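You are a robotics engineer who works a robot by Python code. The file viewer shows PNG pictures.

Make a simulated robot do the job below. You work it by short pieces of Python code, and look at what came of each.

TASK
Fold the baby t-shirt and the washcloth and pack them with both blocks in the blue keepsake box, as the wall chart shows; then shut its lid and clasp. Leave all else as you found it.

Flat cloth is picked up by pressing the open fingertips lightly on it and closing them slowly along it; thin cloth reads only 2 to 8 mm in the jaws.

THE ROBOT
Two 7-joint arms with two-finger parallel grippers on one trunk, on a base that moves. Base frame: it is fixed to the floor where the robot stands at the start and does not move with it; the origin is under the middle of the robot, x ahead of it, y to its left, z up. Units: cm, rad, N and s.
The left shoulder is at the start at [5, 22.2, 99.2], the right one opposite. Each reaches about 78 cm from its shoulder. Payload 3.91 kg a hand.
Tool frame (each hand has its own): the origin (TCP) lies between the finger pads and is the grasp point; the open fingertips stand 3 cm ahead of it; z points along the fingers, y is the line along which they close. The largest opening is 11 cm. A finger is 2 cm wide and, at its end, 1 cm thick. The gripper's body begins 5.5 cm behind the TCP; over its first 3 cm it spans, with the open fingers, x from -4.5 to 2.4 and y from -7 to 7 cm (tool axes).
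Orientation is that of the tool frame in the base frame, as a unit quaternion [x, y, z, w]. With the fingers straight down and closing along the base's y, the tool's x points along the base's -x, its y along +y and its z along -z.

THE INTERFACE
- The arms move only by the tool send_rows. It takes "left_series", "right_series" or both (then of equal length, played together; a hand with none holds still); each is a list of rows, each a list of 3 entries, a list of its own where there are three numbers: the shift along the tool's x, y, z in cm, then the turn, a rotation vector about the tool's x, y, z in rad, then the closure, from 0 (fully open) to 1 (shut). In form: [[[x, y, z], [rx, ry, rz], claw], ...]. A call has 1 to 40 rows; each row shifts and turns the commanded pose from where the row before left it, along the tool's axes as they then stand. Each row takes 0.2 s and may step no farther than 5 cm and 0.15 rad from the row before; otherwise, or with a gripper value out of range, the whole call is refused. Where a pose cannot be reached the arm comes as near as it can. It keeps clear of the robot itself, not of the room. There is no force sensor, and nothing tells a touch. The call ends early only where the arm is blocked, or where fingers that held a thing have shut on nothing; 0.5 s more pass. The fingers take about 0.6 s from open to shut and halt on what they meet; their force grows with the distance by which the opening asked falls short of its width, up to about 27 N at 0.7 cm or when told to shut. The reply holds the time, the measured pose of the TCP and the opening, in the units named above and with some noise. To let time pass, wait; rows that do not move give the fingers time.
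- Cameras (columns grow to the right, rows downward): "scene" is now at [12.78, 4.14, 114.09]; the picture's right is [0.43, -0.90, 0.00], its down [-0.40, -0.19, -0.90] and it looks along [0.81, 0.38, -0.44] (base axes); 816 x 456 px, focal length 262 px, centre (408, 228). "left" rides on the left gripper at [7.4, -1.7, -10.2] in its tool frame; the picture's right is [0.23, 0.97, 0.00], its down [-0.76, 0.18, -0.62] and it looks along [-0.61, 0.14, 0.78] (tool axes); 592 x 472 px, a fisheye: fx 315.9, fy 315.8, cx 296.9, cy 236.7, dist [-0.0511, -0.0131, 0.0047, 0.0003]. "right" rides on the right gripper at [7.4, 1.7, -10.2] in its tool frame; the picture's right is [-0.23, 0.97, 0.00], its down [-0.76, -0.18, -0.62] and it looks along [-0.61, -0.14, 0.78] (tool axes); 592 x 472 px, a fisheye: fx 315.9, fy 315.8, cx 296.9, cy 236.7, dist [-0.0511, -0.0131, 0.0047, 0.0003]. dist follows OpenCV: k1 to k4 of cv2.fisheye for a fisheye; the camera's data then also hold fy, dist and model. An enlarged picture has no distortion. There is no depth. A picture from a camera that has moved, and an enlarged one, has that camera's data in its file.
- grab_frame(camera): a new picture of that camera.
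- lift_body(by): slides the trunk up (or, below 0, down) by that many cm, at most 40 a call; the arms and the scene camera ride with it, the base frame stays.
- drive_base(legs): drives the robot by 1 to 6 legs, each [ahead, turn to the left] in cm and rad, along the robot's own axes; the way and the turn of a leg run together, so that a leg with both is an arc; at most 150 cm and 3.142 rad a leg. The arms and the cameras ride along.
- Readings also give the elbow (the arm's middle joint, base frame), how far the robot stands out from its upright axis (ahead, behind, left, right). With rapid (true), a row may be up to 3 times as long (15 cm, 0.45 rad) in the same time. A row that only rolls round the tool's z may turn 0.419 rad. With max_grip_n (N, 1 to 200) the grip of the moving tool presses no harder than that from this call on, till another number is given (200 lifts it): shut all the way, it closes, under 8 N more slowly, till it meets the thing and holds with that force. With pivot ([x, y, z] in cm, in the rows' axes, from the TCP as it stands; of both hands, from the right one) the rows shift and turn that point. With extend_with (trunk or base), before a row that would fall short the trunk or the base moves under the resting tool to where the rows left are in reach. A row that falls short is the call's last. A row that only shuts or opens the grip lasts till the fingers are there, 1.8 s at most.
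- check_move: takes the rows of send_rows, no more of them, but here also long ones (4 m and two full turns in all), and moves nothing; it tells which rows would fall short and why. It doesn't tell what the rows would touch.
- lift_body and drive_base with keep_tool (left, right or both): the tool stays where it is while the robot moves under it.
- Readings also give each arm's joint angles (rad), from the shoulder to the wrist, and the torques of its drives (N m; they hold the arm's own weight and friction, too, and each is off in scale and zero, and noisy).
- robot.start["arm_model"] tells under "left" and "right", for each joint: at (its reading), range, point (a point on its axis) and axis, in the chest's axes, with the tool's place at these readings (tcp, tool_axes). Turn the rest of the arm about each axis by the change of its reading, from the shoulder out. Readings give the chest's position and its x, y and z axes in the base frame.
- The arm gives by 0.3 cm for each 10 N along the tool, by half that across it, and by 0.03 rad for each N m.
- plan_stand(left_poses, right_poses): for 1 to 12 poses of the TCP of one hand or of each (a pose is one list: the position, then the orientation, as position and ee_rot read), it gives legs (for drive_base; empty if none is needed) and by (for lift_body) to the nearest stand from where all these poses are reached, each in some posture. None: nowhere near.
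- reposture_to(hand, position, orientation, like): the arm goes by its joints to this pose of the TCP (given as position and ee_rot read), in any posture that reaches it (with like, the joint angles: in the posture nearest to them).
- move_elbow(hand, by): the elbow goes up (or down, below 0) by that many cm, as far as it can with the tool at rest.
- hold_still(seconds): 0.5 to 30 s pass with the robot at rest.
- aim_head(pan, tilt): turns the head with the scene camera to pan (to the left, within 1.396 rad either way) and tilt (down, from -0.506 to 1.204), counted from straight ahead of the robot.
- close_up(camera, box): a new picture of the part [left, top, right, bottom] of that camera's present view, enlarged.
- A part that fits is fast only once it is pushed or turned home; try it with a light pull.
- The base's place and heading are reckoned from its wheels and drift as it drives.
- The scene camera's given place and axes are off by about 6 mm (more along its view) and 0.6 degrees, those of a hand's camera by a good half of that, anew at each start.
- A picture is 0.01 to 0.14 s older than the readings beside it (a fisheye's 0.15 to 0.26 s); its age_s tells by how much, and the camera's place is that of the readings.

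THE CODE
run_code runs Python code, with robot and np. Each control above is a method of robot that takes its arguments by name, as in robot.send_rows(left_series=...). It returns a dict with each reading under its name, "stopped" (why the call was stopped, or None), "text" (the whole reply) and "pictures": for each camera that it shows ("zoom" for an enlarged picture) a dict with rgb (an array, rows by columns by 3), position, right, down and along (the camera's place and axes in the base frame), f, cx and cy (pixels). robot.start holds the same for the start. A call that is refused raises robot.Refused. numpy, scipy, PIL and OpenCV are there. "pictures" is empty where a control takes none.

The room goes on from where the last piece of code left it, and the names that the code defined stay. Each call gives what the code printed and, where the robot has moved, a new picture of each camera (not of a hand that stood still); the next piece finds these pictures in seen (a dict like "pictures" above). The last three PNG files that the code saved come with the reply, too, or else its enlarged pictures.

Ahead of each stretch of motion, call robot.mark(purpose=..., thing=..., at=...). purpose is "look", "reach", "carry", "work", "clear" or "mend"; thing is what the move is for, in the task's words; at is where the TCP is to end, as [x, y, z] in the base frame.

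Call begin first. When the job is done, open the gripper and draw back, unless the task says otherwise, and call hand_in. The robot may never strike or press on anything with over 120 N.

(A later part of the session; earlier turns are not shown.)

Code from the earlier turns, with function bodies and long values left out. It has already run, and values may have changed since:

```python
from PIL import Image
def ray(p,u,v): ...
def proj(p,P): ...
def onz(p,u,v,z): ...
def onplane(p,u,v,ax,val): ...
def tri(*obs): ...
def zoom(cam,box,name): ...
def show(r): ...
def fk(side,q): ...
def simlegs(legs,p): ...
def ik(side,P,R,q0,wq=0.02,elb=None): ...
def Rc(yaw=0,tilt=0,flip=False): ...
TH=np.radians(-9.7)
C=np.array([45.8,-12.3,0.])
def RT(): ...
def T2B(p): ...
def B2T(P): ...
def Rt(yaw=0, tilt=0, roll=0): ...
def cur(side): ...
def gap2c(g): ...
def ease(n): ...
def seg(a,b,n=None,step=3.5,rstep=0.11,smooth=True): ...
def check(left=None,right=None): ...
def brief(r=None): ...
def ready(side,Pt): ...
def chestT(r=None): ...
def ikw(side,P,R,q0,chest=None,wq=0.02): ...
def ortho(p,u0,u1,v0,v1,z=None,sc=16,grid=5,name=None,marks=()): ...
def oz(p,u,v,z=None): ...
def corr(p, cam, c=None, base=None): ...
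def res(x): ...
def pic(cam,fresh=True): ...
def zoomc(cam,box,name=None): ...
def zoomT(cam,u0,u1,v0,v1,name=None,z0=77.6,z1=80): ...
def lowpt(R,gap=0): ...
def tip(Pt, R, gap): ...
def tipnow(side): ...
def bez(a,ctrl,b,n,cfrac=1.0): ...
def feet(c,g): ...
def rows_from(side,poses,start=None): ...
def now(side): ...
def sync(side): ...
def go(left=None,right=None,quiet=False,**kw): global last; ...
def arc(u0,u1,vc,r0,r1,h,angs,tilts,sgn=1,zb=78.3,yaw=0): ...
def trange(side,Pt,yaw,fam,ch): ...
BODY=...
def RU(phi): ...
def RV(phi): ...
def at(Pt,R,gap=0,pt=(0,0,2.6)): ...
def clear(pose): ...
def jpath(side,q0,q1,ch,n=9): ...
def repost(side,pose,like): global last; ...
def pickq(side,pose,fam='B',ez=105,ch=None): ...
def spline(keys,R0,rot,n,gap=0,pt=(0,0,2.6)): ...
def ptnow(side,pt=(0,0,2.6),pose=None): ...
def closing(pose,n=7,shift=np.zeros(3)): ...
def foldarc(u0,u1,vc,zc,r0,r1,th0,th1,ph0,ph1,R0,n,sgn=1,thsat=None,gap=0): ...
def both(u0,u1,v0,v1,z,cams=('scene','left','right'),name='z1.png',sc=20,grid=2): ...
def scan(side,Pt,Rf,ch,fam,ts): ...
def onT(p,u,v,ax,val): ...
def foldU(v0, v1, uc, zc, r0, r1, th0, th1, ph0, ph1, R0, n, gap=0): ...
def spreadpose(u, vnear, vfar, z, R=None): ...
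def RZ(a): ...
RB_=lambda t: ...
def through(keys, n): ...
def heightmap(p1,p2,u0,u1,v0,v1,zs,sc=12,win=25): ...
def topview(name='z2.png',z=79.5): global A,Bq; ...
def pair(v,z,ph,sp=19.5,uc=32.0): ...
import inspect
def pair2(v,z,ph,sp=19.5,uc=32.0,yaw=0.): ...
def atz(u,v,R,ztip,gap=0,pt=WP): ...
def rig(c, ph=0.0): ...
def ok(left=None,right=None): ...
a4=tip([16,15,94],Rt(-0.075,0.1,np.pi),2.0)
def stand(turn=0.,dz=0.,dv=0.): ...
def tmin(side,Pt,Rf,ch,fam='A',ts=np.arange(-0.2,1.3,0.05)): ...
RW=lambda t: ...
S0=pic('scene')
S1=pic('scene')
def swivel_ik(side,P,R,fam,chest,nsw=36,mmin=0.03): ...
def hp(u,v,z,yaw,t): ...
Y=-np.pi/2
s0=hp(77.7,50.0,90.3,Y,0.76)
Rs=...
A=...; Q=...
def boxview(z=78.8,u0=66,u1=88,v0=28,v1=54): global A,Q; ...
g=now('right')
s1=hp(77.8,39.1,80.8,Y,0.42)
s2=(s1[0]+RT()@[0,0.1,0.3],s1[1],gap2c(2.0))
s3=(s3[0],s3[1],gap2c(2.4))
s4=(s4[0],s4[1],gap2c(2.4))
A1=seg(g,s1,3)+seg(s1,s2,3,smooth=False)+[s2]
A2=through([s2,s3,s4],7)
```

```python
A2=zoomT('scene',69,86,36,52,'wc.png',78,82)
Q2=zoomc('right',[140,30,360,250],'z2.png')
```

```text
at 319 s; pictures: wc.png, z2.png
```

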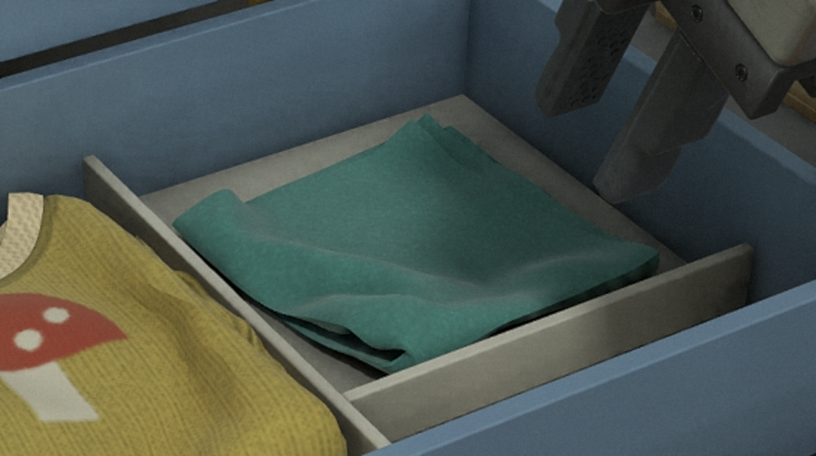

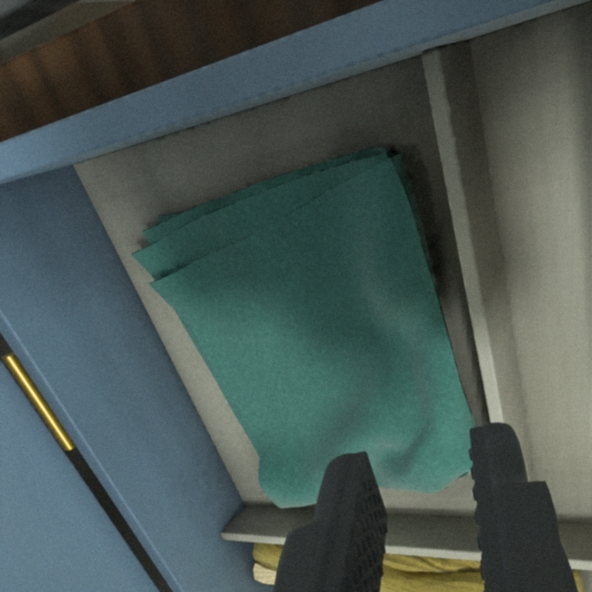

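```python
for a_,b_ in (((229,190),(259,458)),((404,352),(470,474)),((659,252),(388,150)),((408,122),(151,284)),((426,114),(133,254)),((750,245),(425,52))):
    X,e=tri((A2,*a_),(Q2,*b_)); print(B2T(X),e)
H,Sx=heightmap(A2,Q2,70,85,37,51,np.arange(78.2,81.6,0.1),sc=16,win=36)
np.set_printoptions(linewidth=200)
print(H[8::16,8::16].round(1)); print(Sx[8::16,8::16].round(1))
```

```text
[73.21 48.59 79.69] [0.1, 0.1]
[72.9  37.41 80.03] [0.21, 0.21]
[83.87 37.93 79.66] [0.15, 0.15]
[81.43 49.55 79.72] [0.17, 0.17]
[82.54 49.96 79.51] [0.16, 0.16]
[85.78 35.75 80.56] [0.23, 0.23]
[[79.  79.  79.2 79.2 79.2 79.2 79.2 79.2 79.2 79.2 81.3 81.3 78.7 78.8 78.8]
 [79.1 79.1 79.1 79.3 79.3 81.4 81.4 81.5 81.4 81.4 81.4 78.9 78.7 78.7 78.8]
 [79.2 79.2 79.9 79.9 81.1 81.3 81.4 81.1 81.2 80.7 79.7 79.7 78.7 78.7 78.7]
 [79.1 79.9 79.9 81.1 78.2 81.3 81.5 81.5 81.3 79.1 80.1 80.1 78.7 78.7 78.7]
 [79.1 81.5 81.5 81.5 78.2 79.2 79.2 78.5 79.6 79.  79.1 80.  78.7 80.5 78.7]
 [81.5 81.5 79.9 79.9 79.9 78.5 78.5 78.5 79.6 79.7 79.1 79.9 80.6 80.5 80.5]
 [80.9 81.1 79.9 79.9 79.9 80.  79.3 79.  80.3 79.1 79.1 79.9 80.5 80.5 80.5]
 [80.5 79.2 80.9 79.9 79.9 80.  78.7 80.1 79.9 79.1 80.6 80.4 80.4 80.4 80.4]
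 [79.8 79.8 78.2 78.2 78.3 78.2 78.7 78.7 78.7 78.7 78.2 80.3 80.3 80.3 80.3]
 [79.  78.6 78.3 78.3 78.3 81.4 78.7 78.7 78.8 78.3 78.5 80.2 80.2 80.2 80.2]
 [79.  79.  78.2 80.4 80.8 80.8 80.4 79.4 79.1 78.8 78.7 78.8 80.2 80.2 80.2]
 [79.  80.4 80.4 80.5 80.5 80.5 78.8 78.6 78.6 78.9 78.9 78.9 80.2 80.2 80.2]
 [79.  80.2 80.8 79.8 81.5 81.5 78.8 78.6 78.6 78.9 79.  79.  79.  80.2 80.2]
 [80.2 80.2 80.1 79.8 81.5 79.8 78.7 78.7 78.6 79.  79.  79.1 79.1 79.1 80.3]]
[[ 0.8  0.6  0.2  0.2  0.2  0.2  0.2  0.2  0.1  0.1  0.1  0.1  0.2  0.3  0.2]
 [ 0.5  0.3  0.1 -0.  -0.   0.   0.   0.   0.   0.   0.   0.1  0.3  0.4  0.4]
 [ 0.5  0.3  0.1  0.   0.   0.   0.   0.   0.   0.   0.1  0.1  0.2  0.4  0.4]
 [ 0.3  0.2  0.1  0.1  0.1  0.1  0.1  0.1  0.1  0.   0.1  0.2  0.2  0.4  0.4]
 [ 0.1  0.2  0.2  0.1  0.1  0.1  0.1  0.1  0.1  0.1  0.1  0.2  0.2  0.4  0.4]
 [ 0.1  0.2  0.2  0.3  0.1  0.1  0.1  0.1  0.1  0.1  0.1  0.2  0.3  0.5  0.5]
 [ 0.1  0.   0.2  0.3  0.2  0.1  0.1  0.1  0.1  0.1  0.1  0.1  0.4  0.6  0.5]
 [ 0.1  0.1  0.1  0.2  0.2  0.1  0.1  0.1  0.1  0.1  0.1  0.1  0.3  0.5  0.4]
 [ 0.2  0.1  0.1  0.2  0.1  0.1  0.1  0.1  0.1  0.1  0.1  0.1  0.3  0.5  0.5]
 [ 0.4  0.1  0.2  0.3  0.2  0.1  0.1  0.1  0.2  0.1  0.1  0.1  0.4  0.5  0.5]
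 [ 0.6  0.2  0.1  0.2  0.1  0.1  0.1  0.1  0.1  0.1  0.2  0.2  0.4  0.5  0.5]
 [ 0.5  0.1  0.1  0.2  0.3  0.1  0.2  0.3  0.3  0.4  0.5  0.5  0.4  0.5  0.5]
 [ 0.3  0.2  0.2  0.2  0.2  0.2  0.3  0.3  0.4  0.5  0.6  0.6  0.3  0.4  0.5]
 [ 0.3  0.2  0.2  0.2  0.2  0.3  0.3  0.3  0.4  0.5  0.6  0.6  0.5  0.3  0.3]]
at 319 s; pictures: none, as the robot has not moved
```

```python
p=zoomc('left',[0,0,592,20],'z1.png')
print(oz(ZL1,495,115,0), oz(ZL1,592,88,20), oz(ZL1,592,88,40))
Image.fromarray(robot.start['pictures']['scene']['rgb']).save('z2.png')
print(B2T([0,0,0]), B2T(robot.start['pictures']['scene']['position']), RT().T@np.array(robot.start['pictures']['scene']['along']))
Image.fromarray(np.hstack([robot.start['pictures']['left']['rgb'],robot.start['pictures']['right']['rgb']])).save('z3.png')
```

```text
[-68.72 -21.31   0.  ] [-78.36 -25.35  20.  ] [-56.05 -17.72  40.  ]
[-47.22   4.41   0.  ] [-35.32  10.64 114.09] [ 0.74  0.51 -0.44]
at 319 s; pictures: z1.png, z2.png, z3.png
```

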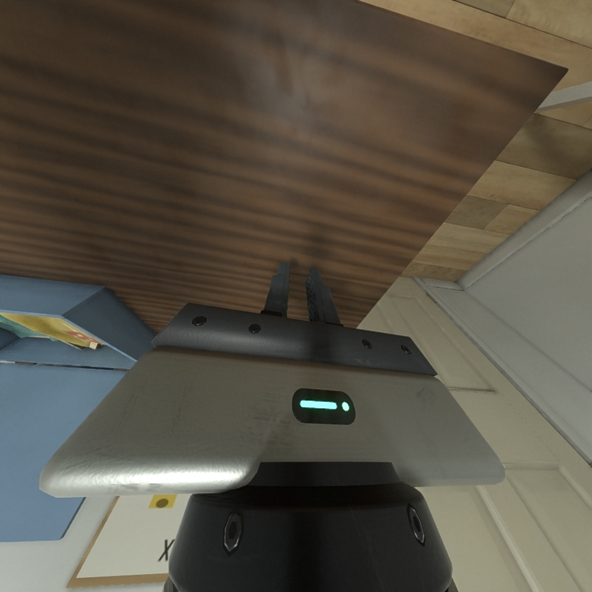

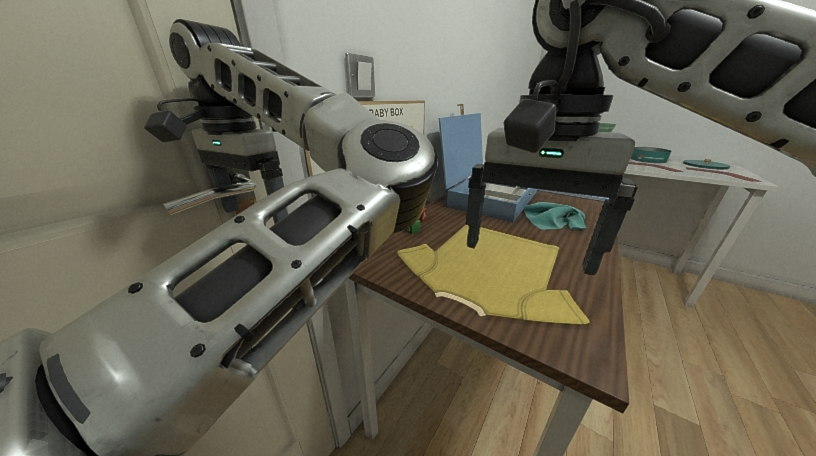

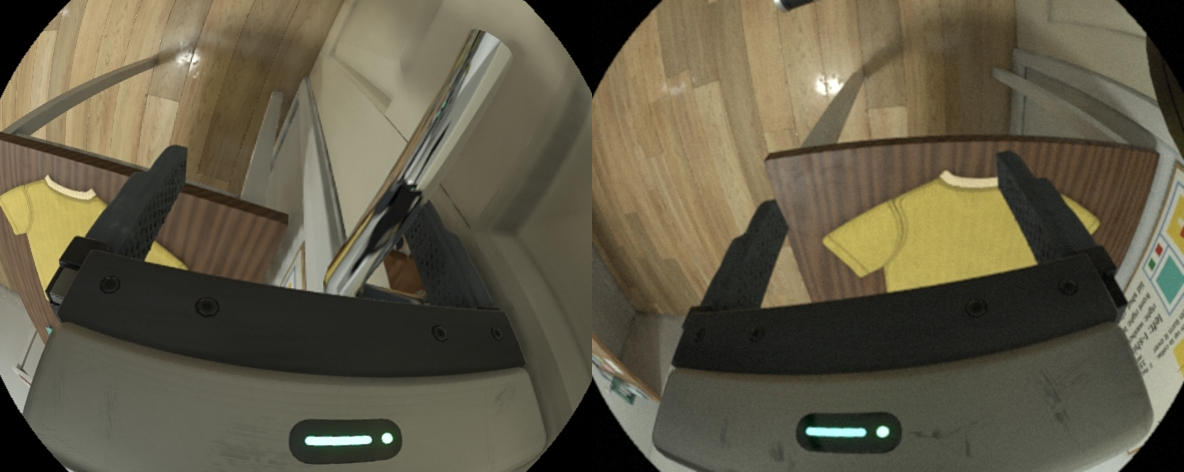

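```python
Sb=pic('scene'); Zb_box=zoomT('scene',46,89,26,58,None,78,86); Zb_blk=zoomT('scene',20,41,48,60,None,78,83)
ref_im=ortho(zoomT('scene',5,85,2,30),5,85,2,28,z=78.0,sc=10,grid=0)
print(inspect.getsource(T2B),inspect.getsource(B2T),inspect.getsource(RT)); print(TH,C)
robot.mark(purpose='reach',thing='red block',at=list(map(float,T2B([38.6,48,90.6]))))
last=robot.drive_base(legs=[[0,0.6]]); sync('left'); sync('right'); brief(); print(last['text'][-330:])
Sa=pic('scene')
ims=[]
for p in (Sb,Sa): ortho(p,0,90,-2,62,z=78.0,sc=9,grid=10,name='/tmp/t.bmp'); ims.append(np.array(Image.open('/tmp/t.bmp')))
Image.fromarray(np.vstack(ims)).save('z1.png')
```

```text
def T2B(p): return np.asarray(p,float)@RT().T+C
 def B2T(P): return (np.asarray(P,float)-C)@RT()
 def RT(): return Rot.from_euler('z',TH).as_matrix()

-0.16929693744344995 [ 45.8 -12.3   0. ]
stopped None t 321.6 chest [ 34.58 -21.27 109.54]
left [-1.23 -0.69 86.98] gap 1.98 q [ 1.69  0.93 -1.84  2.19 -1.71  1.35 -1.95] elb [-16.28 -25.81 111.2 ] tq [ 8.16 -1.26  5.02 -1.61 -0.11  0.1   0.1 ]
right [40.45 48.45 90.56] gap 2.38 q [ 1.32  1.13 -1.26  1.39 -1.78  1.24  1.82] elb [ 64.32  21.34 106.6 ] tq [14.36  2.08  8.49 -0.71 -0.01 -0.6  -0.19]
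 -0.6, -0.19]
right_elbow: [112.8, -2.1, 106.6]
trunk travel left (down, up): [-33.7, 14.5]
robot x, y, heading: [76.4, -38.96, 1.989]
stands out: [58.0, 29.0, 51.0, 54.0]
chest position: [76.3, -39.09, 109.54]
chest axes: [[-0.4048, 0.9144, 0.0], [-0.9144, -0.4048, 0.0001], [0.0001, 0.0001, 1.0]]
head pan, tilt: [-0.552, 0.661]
at 322 s; pictures: scene, right, left, z1.png
```

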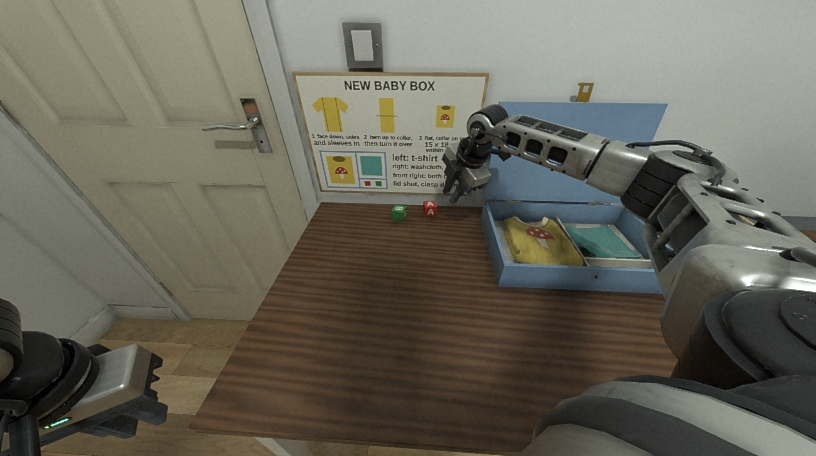

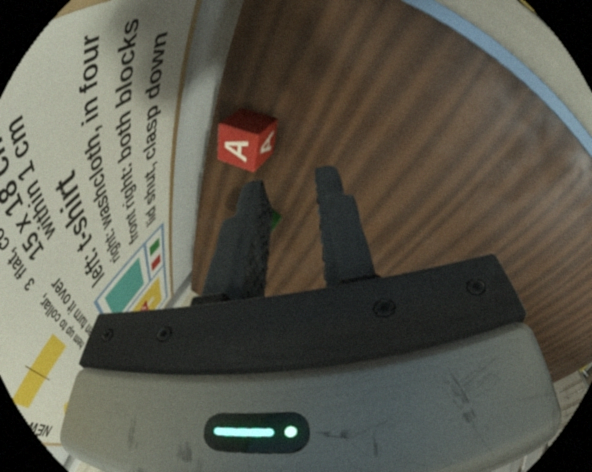

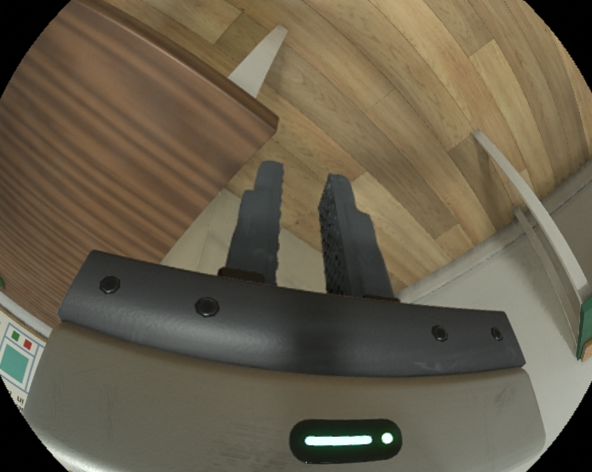

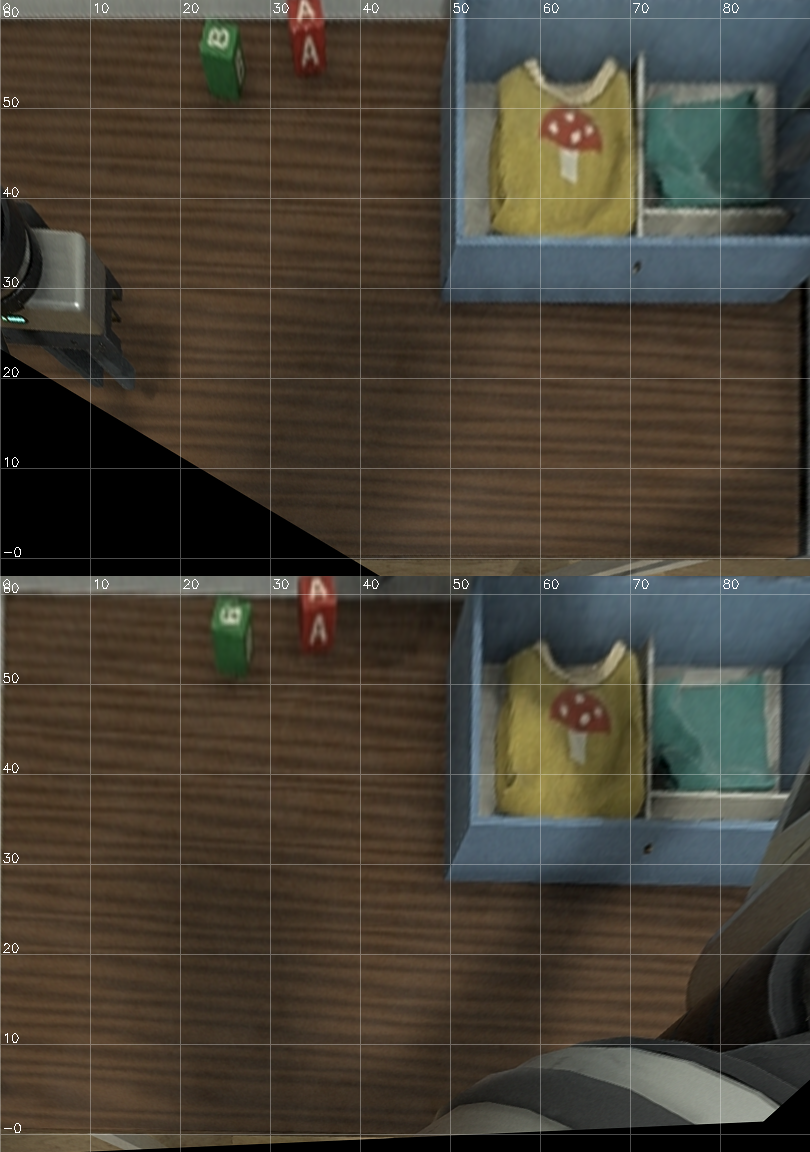

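```python
Za=zoomT('scene',20,41,48,60,'z1.png',78,83)
Zx=zoomT('scene',46,89,26,58,None,78,86)
Image.fromarray(np.vstack([Zb_box['rgb'],Zx['rgb']])).save('z2.png')
Qa=zoomc('right',[170,70,330,230],'z3.png')
```

```text
at 322 s; pictures: z1.png, z2.png, z3.png
```

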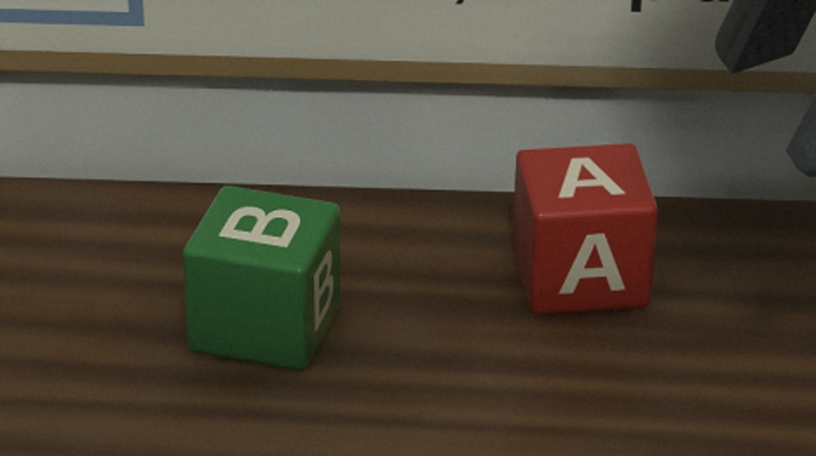

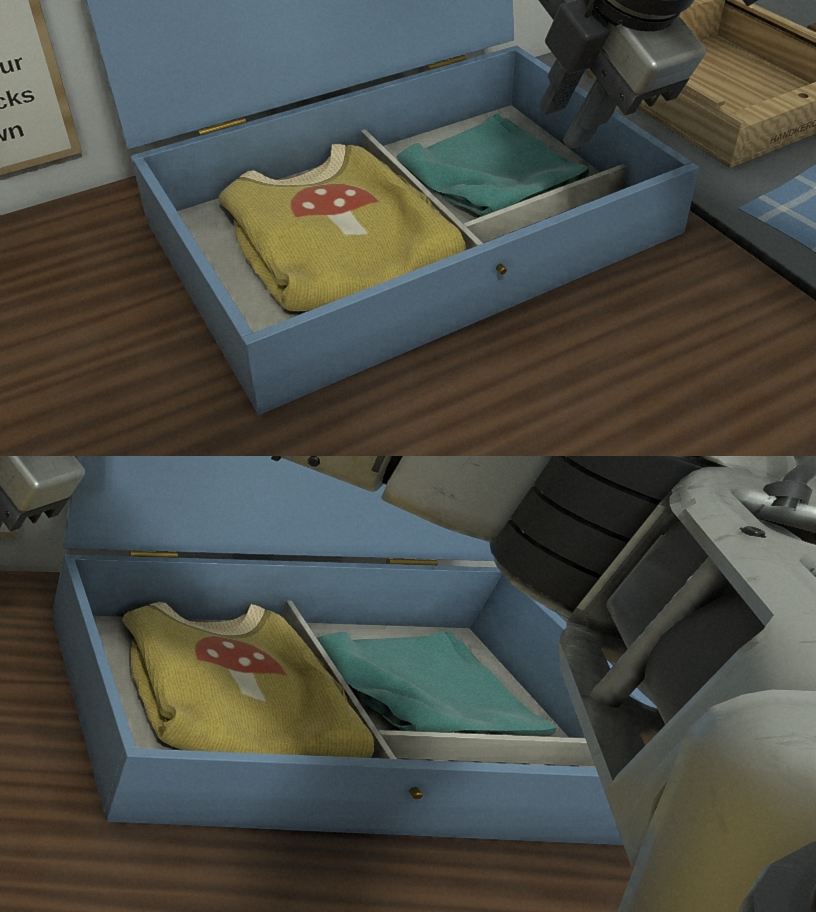

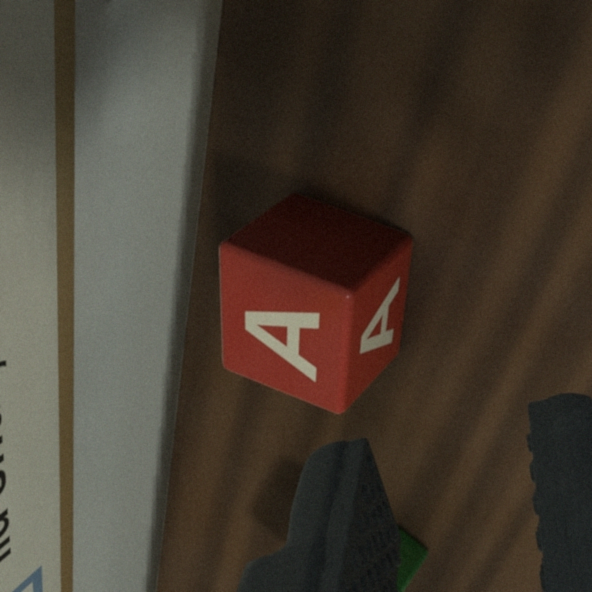

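```python
prs=[(oz(Zb_box,260,413,78),oz(Zx,108,821-456,78)),(oz(Zb_box,248,346,84.2),oz(Zx,126,755-456,84.2)),(oz(Zb_box,131,157,84.2),oz(Zx,65,556-456,84.2)),
     (oz(Zb_box,363,130,80.5),oz(Zx,289,601-456,80.5)),(oz(Zb_box,502,269,82),oz(Zx,417,793-456,82)),(oz(Zb_box,431,67,84.5),oz(Zx,390,561-456,84.5))]
gt=np.array([oz(Za,*x,81.5) for x in [(183,252),(304,273),(341,205),(223,185)]]); rt=np.array([oz(Za,*x,81.5) for x in [(533,217),(657,210),(635,142),(515,150)]])
prs+= [(np.array([25.46,52.12,81.5]),gt.mean(0)),(np.array([34.3,54.97,81.5]),rt.mean(0))]
for a_,b_ in prs: print(a_.round(2),(b_-a_).round(2))
rq=np.array([oz(Qa,*x,81.5) for x in [(342,416),(352,293),(218,241),(220,367)]]); print(rq,rq.mean(0),rt)
a_=np.array([p[0][:2] for p in prs]); b_=np.array([p[1][:2] for p in prs]); am,bm=a_.mean(0),b_.mean(0)
da,db=a_-am,b_-bm; th=np.arctan2((da[:,0]*db[:,1]-da[:,1]*db[:,0]).sum(),(da*db).sum()); print(np.degrees(th),bm-am)
R2=np.array([[np.cos(th),-np.sin(th)],[np.sin(th),np.cos(th)]]); print(((da@R2.T+bm)-b_).round(2))
```

```text
[49.14 28.41 78.  ] [ 0.43 -0.36  0.  ]
[49.12 28.39 84.2 ] [ 0.38 -0.03  0.  ]
[49.11 52.75 84.2 ] [ 0.86 -0.45  0.  ]
[69.41 52.18 80.5 ] [ 0.71 -0.7   0.  ]
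[68.02 28.37 82.  ] [ 0.51 -0.51  0.  ]
[76.97 52.78 84.5 ] [ 0.52 -0.71  0.  ]
[25.46 52.12 81.5 ] [ 0.86 -0.04  0.  ]
[34.3  54.97 81.5 ] [ 0.81 -0.12  0.  ]
[[34.03 53.54 81.5 ]
 [37.34 54.06 81.5 ]
 [36.86 57.4  81.5 ]
 [33.51 56.94 81.5 ]] [35.44 55.48 81.5 ] [[33.66 52.9  81.5 ]
 [37.05 53.37 81.5 ]
 [36.57 56.84 81.5 ]
 [33.17 56.29 81.5 ]]
-0.7669740104640874 [ 0.64 -0.37]
[[ 0.01  0.05]
 [ 0.05 -0.29]
 [-0.1   0.13]
 [ 0.04  0.11]
 [-0.09 -0.06]
 [ 0.24  0.02]
 [-0.11  0.04]
 [-0.02  0.  ]]
at 322 s; pictures: none, as the robot has not moved
```

```python
TH0,C0=TH,C.copy()
a4B=a4
Cn=RT()@np.r_[bm-R2@am,0]+C; TH=TH+th; C=Cn; print(TH,C)
print(B2T(np.array([onz(Qa,*x,81.5) for x in [(342,416),(352,293),(218,241),(220,367)]]).mean(0)))
print(BODY)
c0_=Image.fromarray(S0['rgb'][220:290,220:300]).resize((640,560),Image.LANCZOS); c1_=Image.fromarray(S1['rgb'][235:305,60:140]).resize((640,560),Image.LANCZOS)
Image.fromarray(np.hstack([np.array(c0_),np.array(c1_)])).save('z1.png')
Qw=zoomc('right',[0,0,300,300],'z2.png'); Zw=zoomT('scene',0,50,58,60,'z3.png',78,92)
```

```text
-0.18268315920327372 [ 45.91 -11.97   0.  ]
[34.64 55.61 81.5 ]
[[ -1.   -3.    3. ]
 [ -1.    3.    3. ]
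 [  1.   -3.    3. ]
 [  1.    3.    3. ]
 [ -2.4  -7.   -5.5]
 [ -2.4  -7.  -10. ]
 [ -2.4   7.   -5.5]
 [ -2.4   7.  -10. ]
 [  2.4  -7.   -5.5]
 [  2.4  -7.  -10. ]
 [  2.4   7.   -5.5]
 [  2.4   7.  -10. ]
 [ -4.5  -2.   -5.5]
 [ -4.5  -2.  -10. ]
 [ -4.5   2.   -5.5]
 [ -4.5   2.  -10. ]
 [  5.   -4.   -8. ]
 [  5.   -4.  -13. ]
 [  5.    4.   -8. ]
 [  5.    4.  -13. ]
 [ 10.   -4.   -8. ]
 [ 10.   -4.  -13. ]
 [ 10.    4.   -8. ]
 [ 10.    4.  -13. ]]
at 322 s; pictures: z1.png, z2.png, z3.png
```

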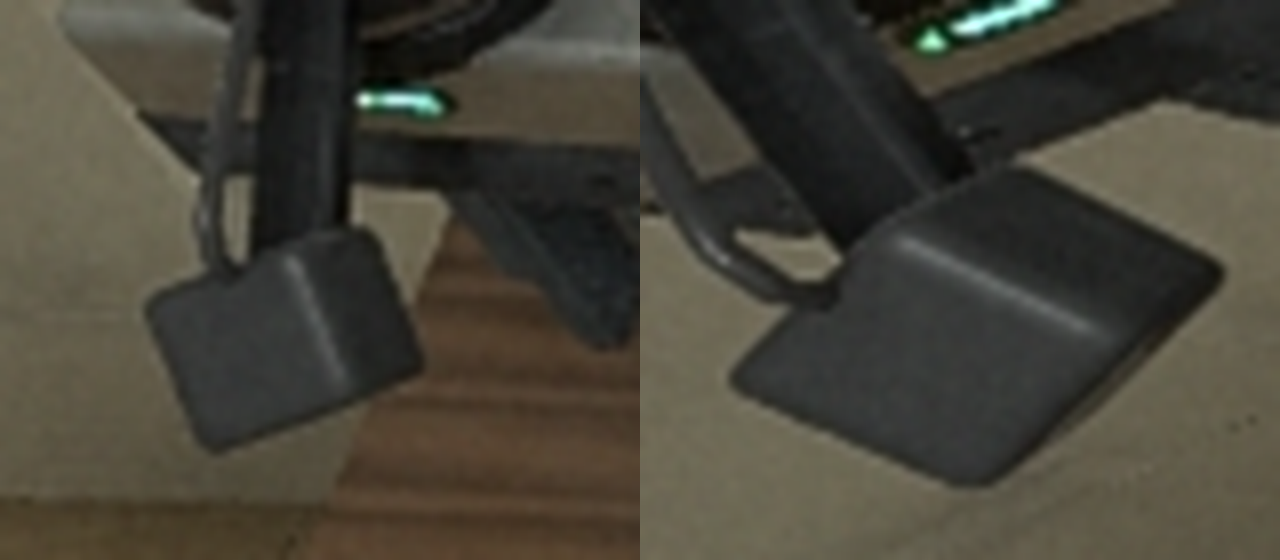

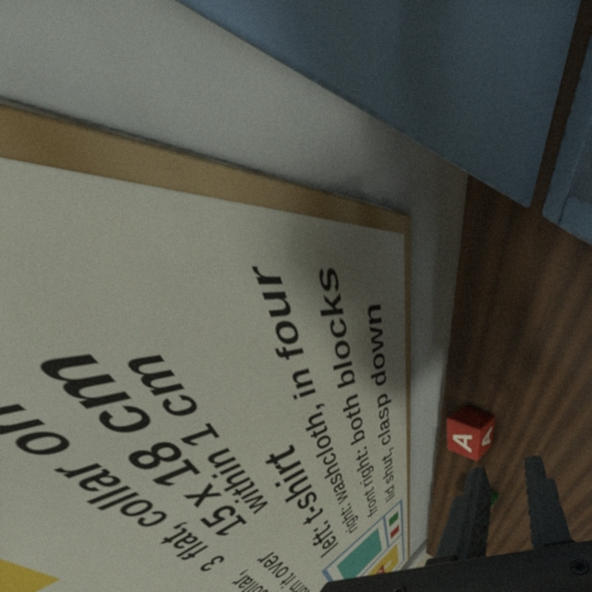

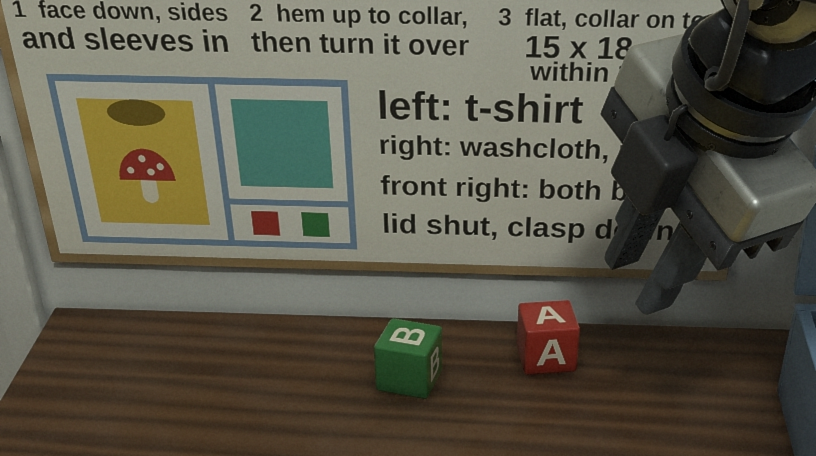

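```python
for a_,b_ in (((315,224),(394,519)),((265,223),(394,533)),((733,277),(409,215))):
    X,e=tri((Zw,*a_),(Qw,*b_)); print('chart',B2T(X),e)
print('table back edge',oz(Qw,467,175,78),oz(Qw,432,500,78))
P_,R_=a4B[:2]
for a_,b_ in (((143,297),(728,380)),((293,252),(897,238)),((208,455),(965,490)),((345,395),(1110,338)),((365,228),(1022,160)),((425,365),(1228,270))):
    X,e=tri((S0,220+a_[0]/8-.5,220+a_[1]/8-.5),(S1,60+(b_[0]-640)/8-.5,235+b_[1]/8-.5)); print((R_.T@(X-P_)).round(1),e)
```

```text
chart [18.35 62.13 83.79] [0.0, 0.0]
chart [14.89 62.08 83.93] [0.12, 0.12]
chart [46.93 61.87 80.73] [0.18, 0.18]
table back edge [49.23 60.14 78.  ] [18.52 59.99 78.  ]
[  7.5   0.8 -10.9] [0.01, 0.01]
[  6.8  -1.2 -11.1] [0.04, 0.04]
[  9.7  -1.  -10.6] [0.01, 0.01]
[  8.5  -2.4 -10.4] [0.02, 0.02]
[ 5.2 -0.8 -9.3] [0.04, 0.04]
[ 7.  -1.9 -8.2] [0.01, 0.01]
at 322 s; pictures: none, as the robot has not moved
```

```python
sync('right')
GP=(0,0,1.9)
Rred=Rt(0.15,0.48); gr=at([34.6,55.5,80.1],Rred,6.0,GP)
pre=(gr[0]-Rred[:,2]*5.5,Rred,gr[2])
a=now('right')
Rs=bez(a,[a[0]+RT()@[-2.5,-1.5,-0.5]],pre,15,cfrac=0.6)
HB=np.array([[x,y,z] for x in(5,10.2) for y in(-0.5,3.2) for z in(-8.2,-11.2)]+[[x,y,z] for x in(-2.4,2.4) for y in(-7,7) for z in(-5.5,-10)])
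print('max v',max(B2T(p[0]+HB@p[1].T)[:,1].max() for p in Rs+[gr]))
if ok(right=Rs+[gr]):
    robot.mark(purpose='reach',thing='red block',at=list(map(float,gr[0])))
    go(right=Rs)
    Q=zoomc('right',[200,60,380,240],'z1.png')
```

```text
max v 60.31235994729971
every row is in reach
stopped None t 325.1 chest [ 34.8  -21.16 109.54]
left [-1.29 -1.07 86.97] gap 1.98 q [ 1.69  0.93 -1.84  2.19 -1.71  1.35 -1.95] elb [-15.97 -26.47 111.2 ] tq [ 8.39 -0.88  5.11 -1.24 -0.14  0.03  0.01]
right [35.1  52.12 86.65] gap 5.98 q [ 1.35  0.91 -1.41  1.22 -2.05  1.17  0.84] elb [ 57.78  24.07 105.5 ] tq [17.04  1.54  7.53 -0.32 -0.31 -0.48 -0.11]
left tip [-0.94 -1.68 83.89] lag [-0.02 -0.02 -0.01] 0.003
right tip [35.02 52.63 83.53] lag [-0.01  0.   -0.01] 0.007
at 325 s; pictures: scene, right, z1.png
```

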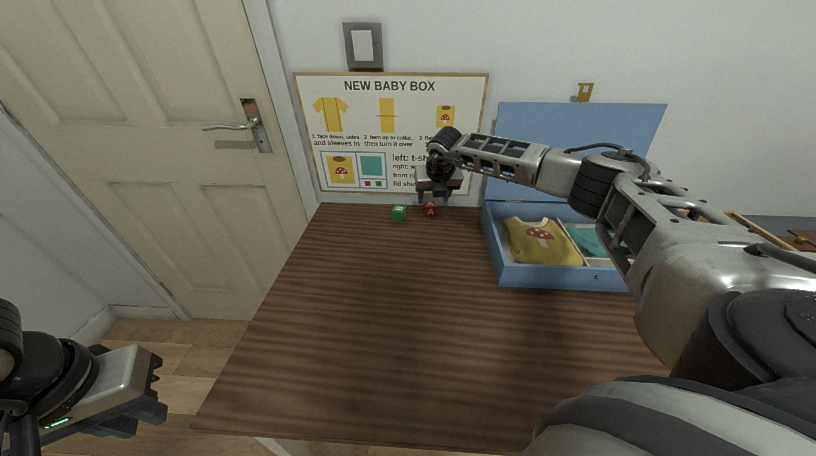

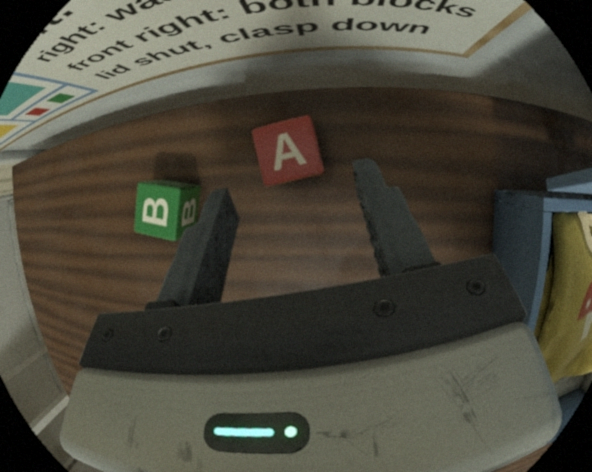

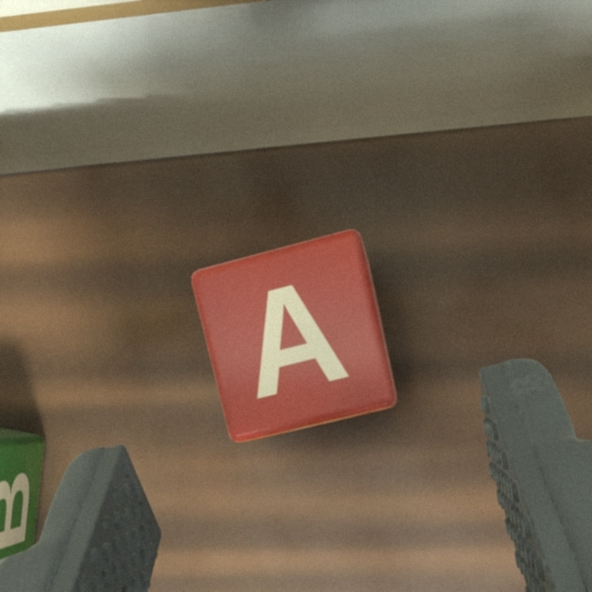

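```python
def quad(p,px,z):
    t=np.array([oz(p,*x,z) for x in px]); an=[np.arctan2(*(t[(i+1)%4]-t[i])[1::-1]) for i in range(4)]
    yaw=np.angle(np.mean(np.exp(4j*np.array(an))))/4
    print(t.mean(0).round(2),round(yaw,3),[round(np.linalg.norm(t[(i+1)%4]-t[i]),2) for i in range(4)]); return t.mean(0),yaw
cr,yr=quad(Q,[(231,444),(399,406),(359,227),(189,271)],81.4)
Pq=pic('right'); cg,yg=quad(Pq,[(134,232),(176,241),(181,188),(136,181)],81.4)
Rred=Rt(yr,0.48); gr=at([cr[0],cr[1]-0.05,80.1],Rred,6.0,GP)
Rs=seg(now('right'),gr,5); cl=(gr[0],gr[1],gap2c(2.6)); Rs+=seg(gr,cl,4,smooth=False)+[cl]
def bp(u,v,z,yaw,t,gap=2.6): return at([u,v,z],Rt(yaw,t),gap,GP)
car=through([cl,bp(35.3,52.5,85.5,yr,0.48),bp(45,43,90.5,0.1,0.46),bp(62,35,91,0.03,0.44),bp(74.3,32.3,86.5,0,0.42)],26)
check(right=[cl]+car+[bp(74.5,32.7,80.6,0,0.42)])
robot.mark(purpose='reach',thing='red block',at=list(map(float,gr[0])))
go(right=Rs)
```

```text
[34.41 55.68 81.4 ] 0.165 [np.float64(3.46), np.float64(3.44), np.float64(3.41), np.float64(3.43)]
[25.6  52.85 81.4 ] -0.217 [np.float64(3.43), np.float64(3.38), np.float64(3.57), np.float64(3.46)]
every row is in reach
stopped None t 333.5 chest [ 34.8  -21.16 109.54]
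left [-1.29 -1.08 86.97] gap 1.98 q [ 1.69  0.93 -1.84  2.19 -1.71  1.35 -1.95] elb [-15.97 -26.47 111.2 ] tq [ 8.5  -0.82  5.04 -1.44 -0.1   0.02  0.02]
right [34.56 54.85 81.76] gap 3.42 q [ 1.28  0.79 -1.41  0.96 -2.02  1.03  0.72] elb [ 54.35  24.45 103.4 ] tq [19.03  1.53  6.33 -0.86 -0.25 -0.57 -0.16]
left tip [-0.94 -1.69 83.89] lag [-0.01 -0.03 -0.01] 0.003
right tip [34.47 55.34 78.64] lag [ 0.    0.08 -0.03] 0.003
at 334 s; pictures: scene, right
```

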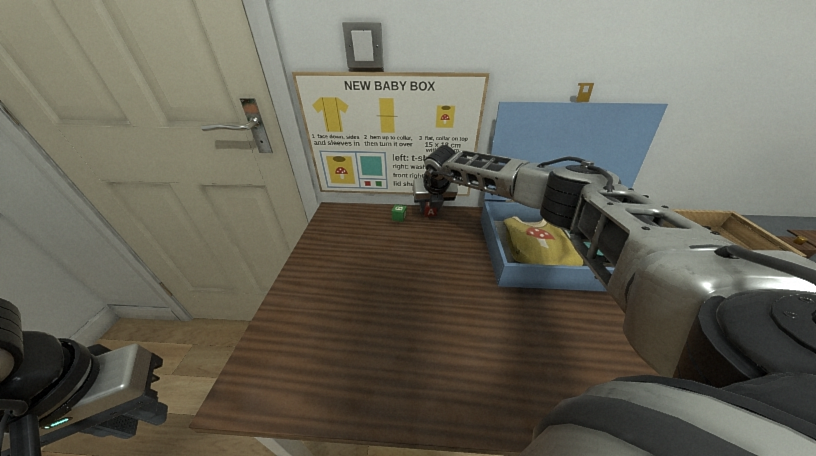

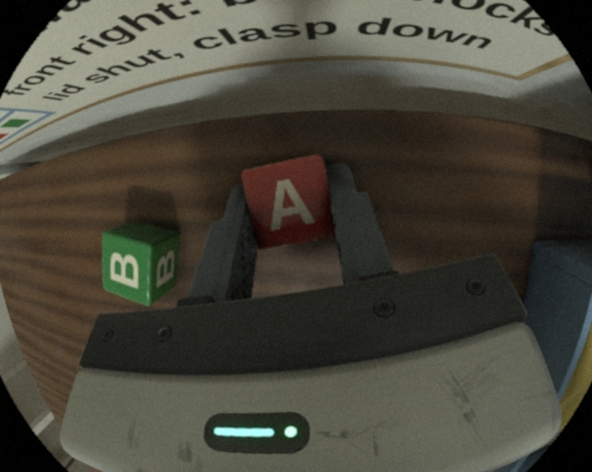

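```python
robot.mark(purpose='carry',thing='red block',at=list(map(float,car[-1][0])))
go(right=car)
Q=pic('right'); ims=[]
for z in (84.2,80.5,78.35):
    ortho(Q,66,88,26,40,z=z,sc=26,grid=1,name='/tmp/t.bmp'); ims.append(np.array(Image.open('/tmp/t.bmp')))
Image.fromarray(np.vstack(ims)).save('z3.png')
Q2=zoomc('right',[150,60,450,330],'z1.png')
```

```text
stopped None t 339.1 chest [ 34.8  -21.16 109.74]
left [-1.29 -1.08 86.97] gap 1.98 q [ 1.68  0.93 -1.84  2.18 -1.71  1.34 -1.95] elb [-15.99 -26.37 111.3 ] tq [ 8.58 -0.81  4.99 -1.27 -0.12  0.03  0.04]
right [74.28 31.57 88.14] gap 3.42 q [ 1.42  2.22 -1.67  1.9  -1.7   0.94  0.34] elb [ 80.    -3.76 112.  ] tq [-1.68  1.11  8.5  -1.73 -0.19 -0.4  -0.12]
left tip [-0.94 -1.69 83.89] lag [-0.01 -0.03 -0.01] 0.003
right tip [74.28 31.9  84.99] lag [-0.02  0.04 -0.09] 0.005
at 339 s; pictures: scene, right, z3.png, z1.png
```

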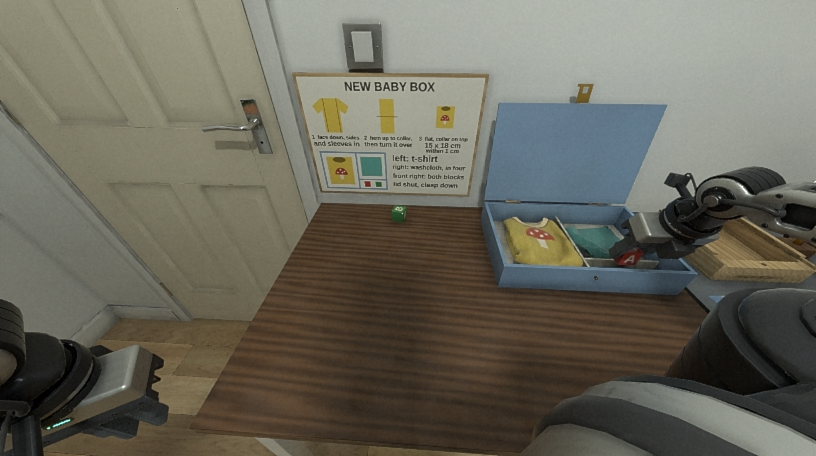

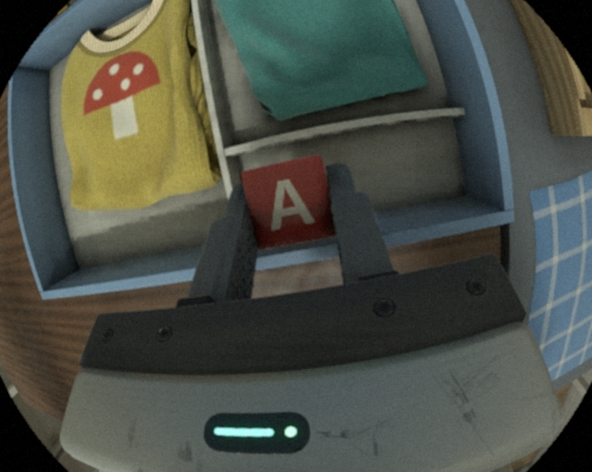

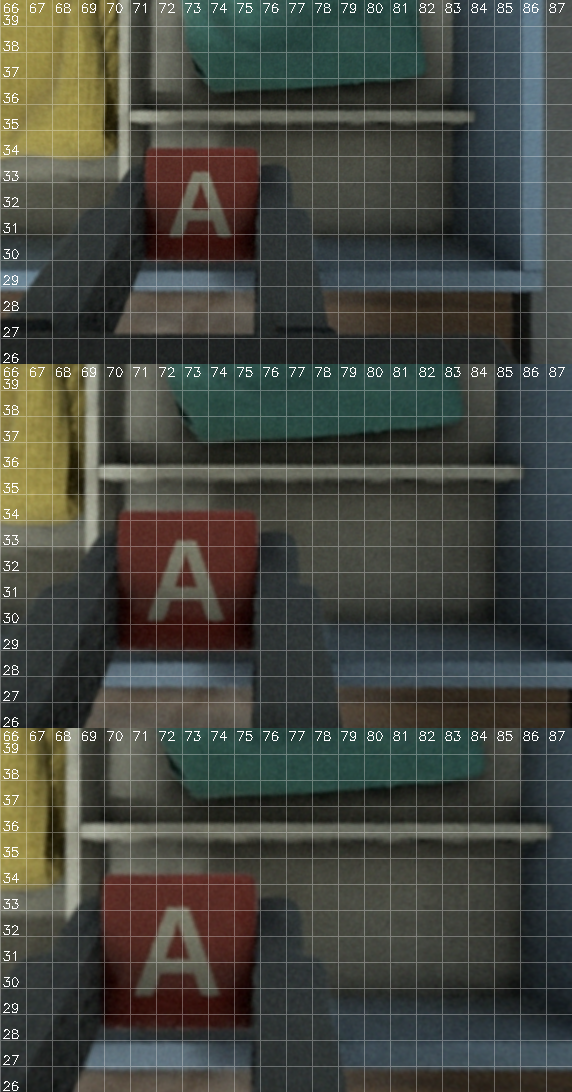

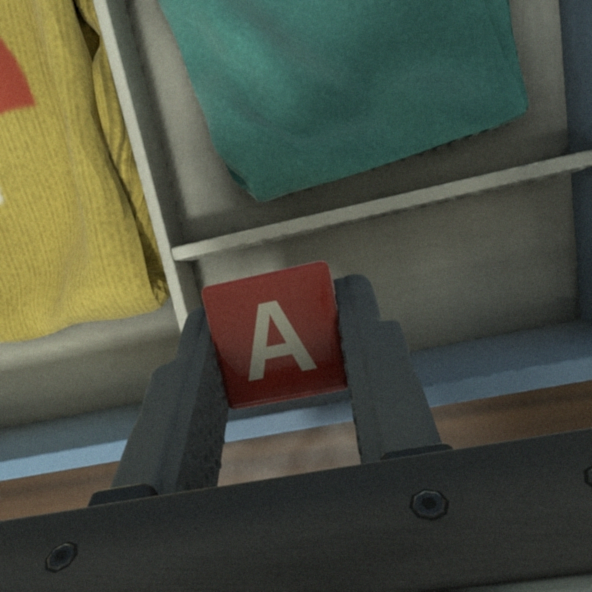

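```python
pl=bp(74.3,33.0,80.42,0,0.43)
Rs=bez(now('right'),[pl[0]+[0,0,3.5]],pl,8)
robot.mark(purpose='carry',thing='red block',at=list(map(float,pl[0])))
go(right=Rs)
A=zoomT('scene',66,88,27,42,'wc.png',78,86)
```

```text
stopped None t 341.0 chest [ 34.75 -21.24 109.46]
left [-1.32 -1.13 86.97] gap 1.98 q [ 1.69  0.93 -1.84  2.19 -1.71  1.35 -1.95] elb [-15.97 -26.47 111.2 ] tq [ 7.94 -1.35  4.91 -1.47 -0.19 -0.02  0.04]
right [74.26 32.27 82.46] gap 3.42 q [ 1.43  2.14 -1.85  1.84 -1.78  0.75  0.4 ] elb [ 80.03  -1.72 111.  ] tq [-2.05  0.81  3.91 -1.21  0.08  0.06 -0.19]
left tip [-0.97 -1.73 83.89] lag [-0.05 -0.08 -0.01] 0.003
right tip [74.26 32.65 79.32] lag [-0.04  0.06  0.31] 0.014
at 341 s; pictures: scene, right, wc.png
```

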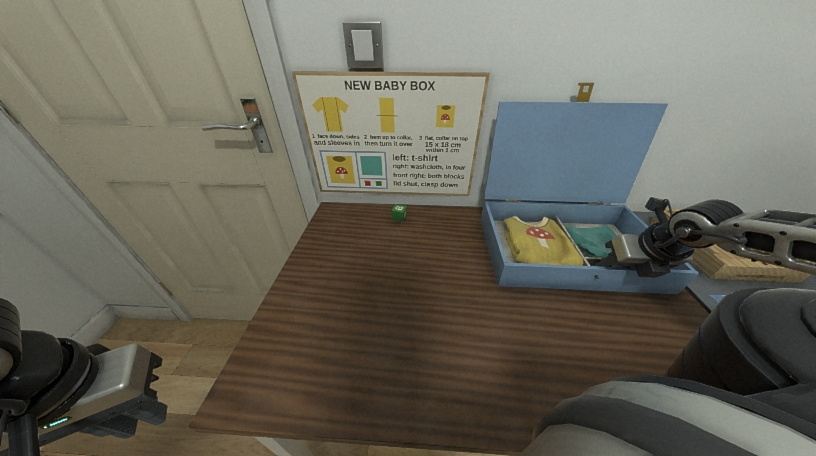

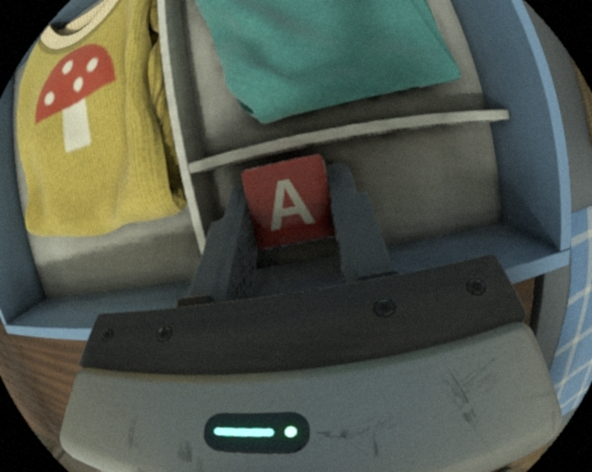

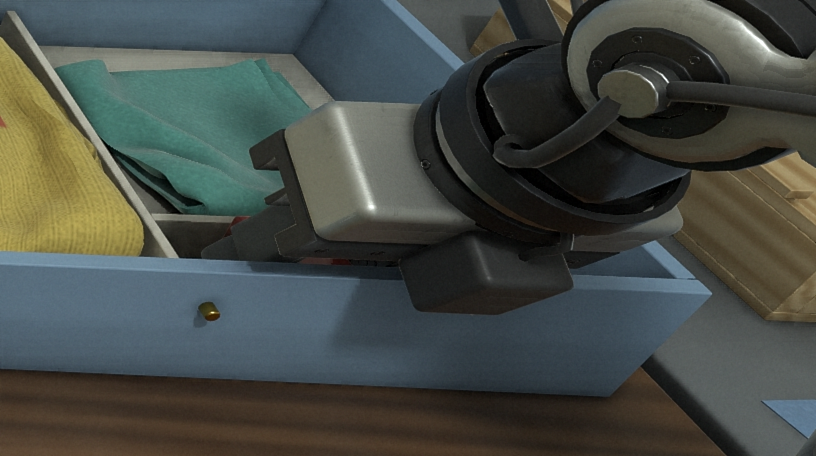

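```python
a=now('right'); o=(a[0]+[0,0,0.1],a[1],gap2c(4.7))
robot.mark(purpose='clear',thing='red block',at=list(map(float,o[0])))
go(right=seg(a,o,3,smooth=False))
Q=zoomc('right',[200,110,380,290],'z1.png'); Image.fromarray(pic('right')['rgb']).save('z2.png')
```

```text
stopped None t 342.3 chest [ 34.8  -21.15 109.43]
left [-1.29 -1.07 86.98] gap 1.98 q [ 1.69  0.93 -1.84  2.19 -1.71  1.35 -1.95] elb [-15.97 -26.47 111.2 ] tq [ 8.18 -0.54  4.97 -1.3  -0.13  0.02  0.02]
right [74.27 32.25 82.15] gap 4.72 q [ 1.42  2.14 -1.85  1.84 -1.78  0.75  0.4 ] elb [ 80.    -1.52 111.  ] tq [-1.13  1.17  7.46 -1.59 -0.14 -0.56 -0.15]
left tip [-0.94 -1.68 83.9 ] lag [-0.02 -0.02  0.  ] 0.003
right tip [74.28 32.6  79.01] lag [-0.03  0.04 -0.1 ] 0.005
at 342 s; pictures: scene, right, z1.png, z2.png
```

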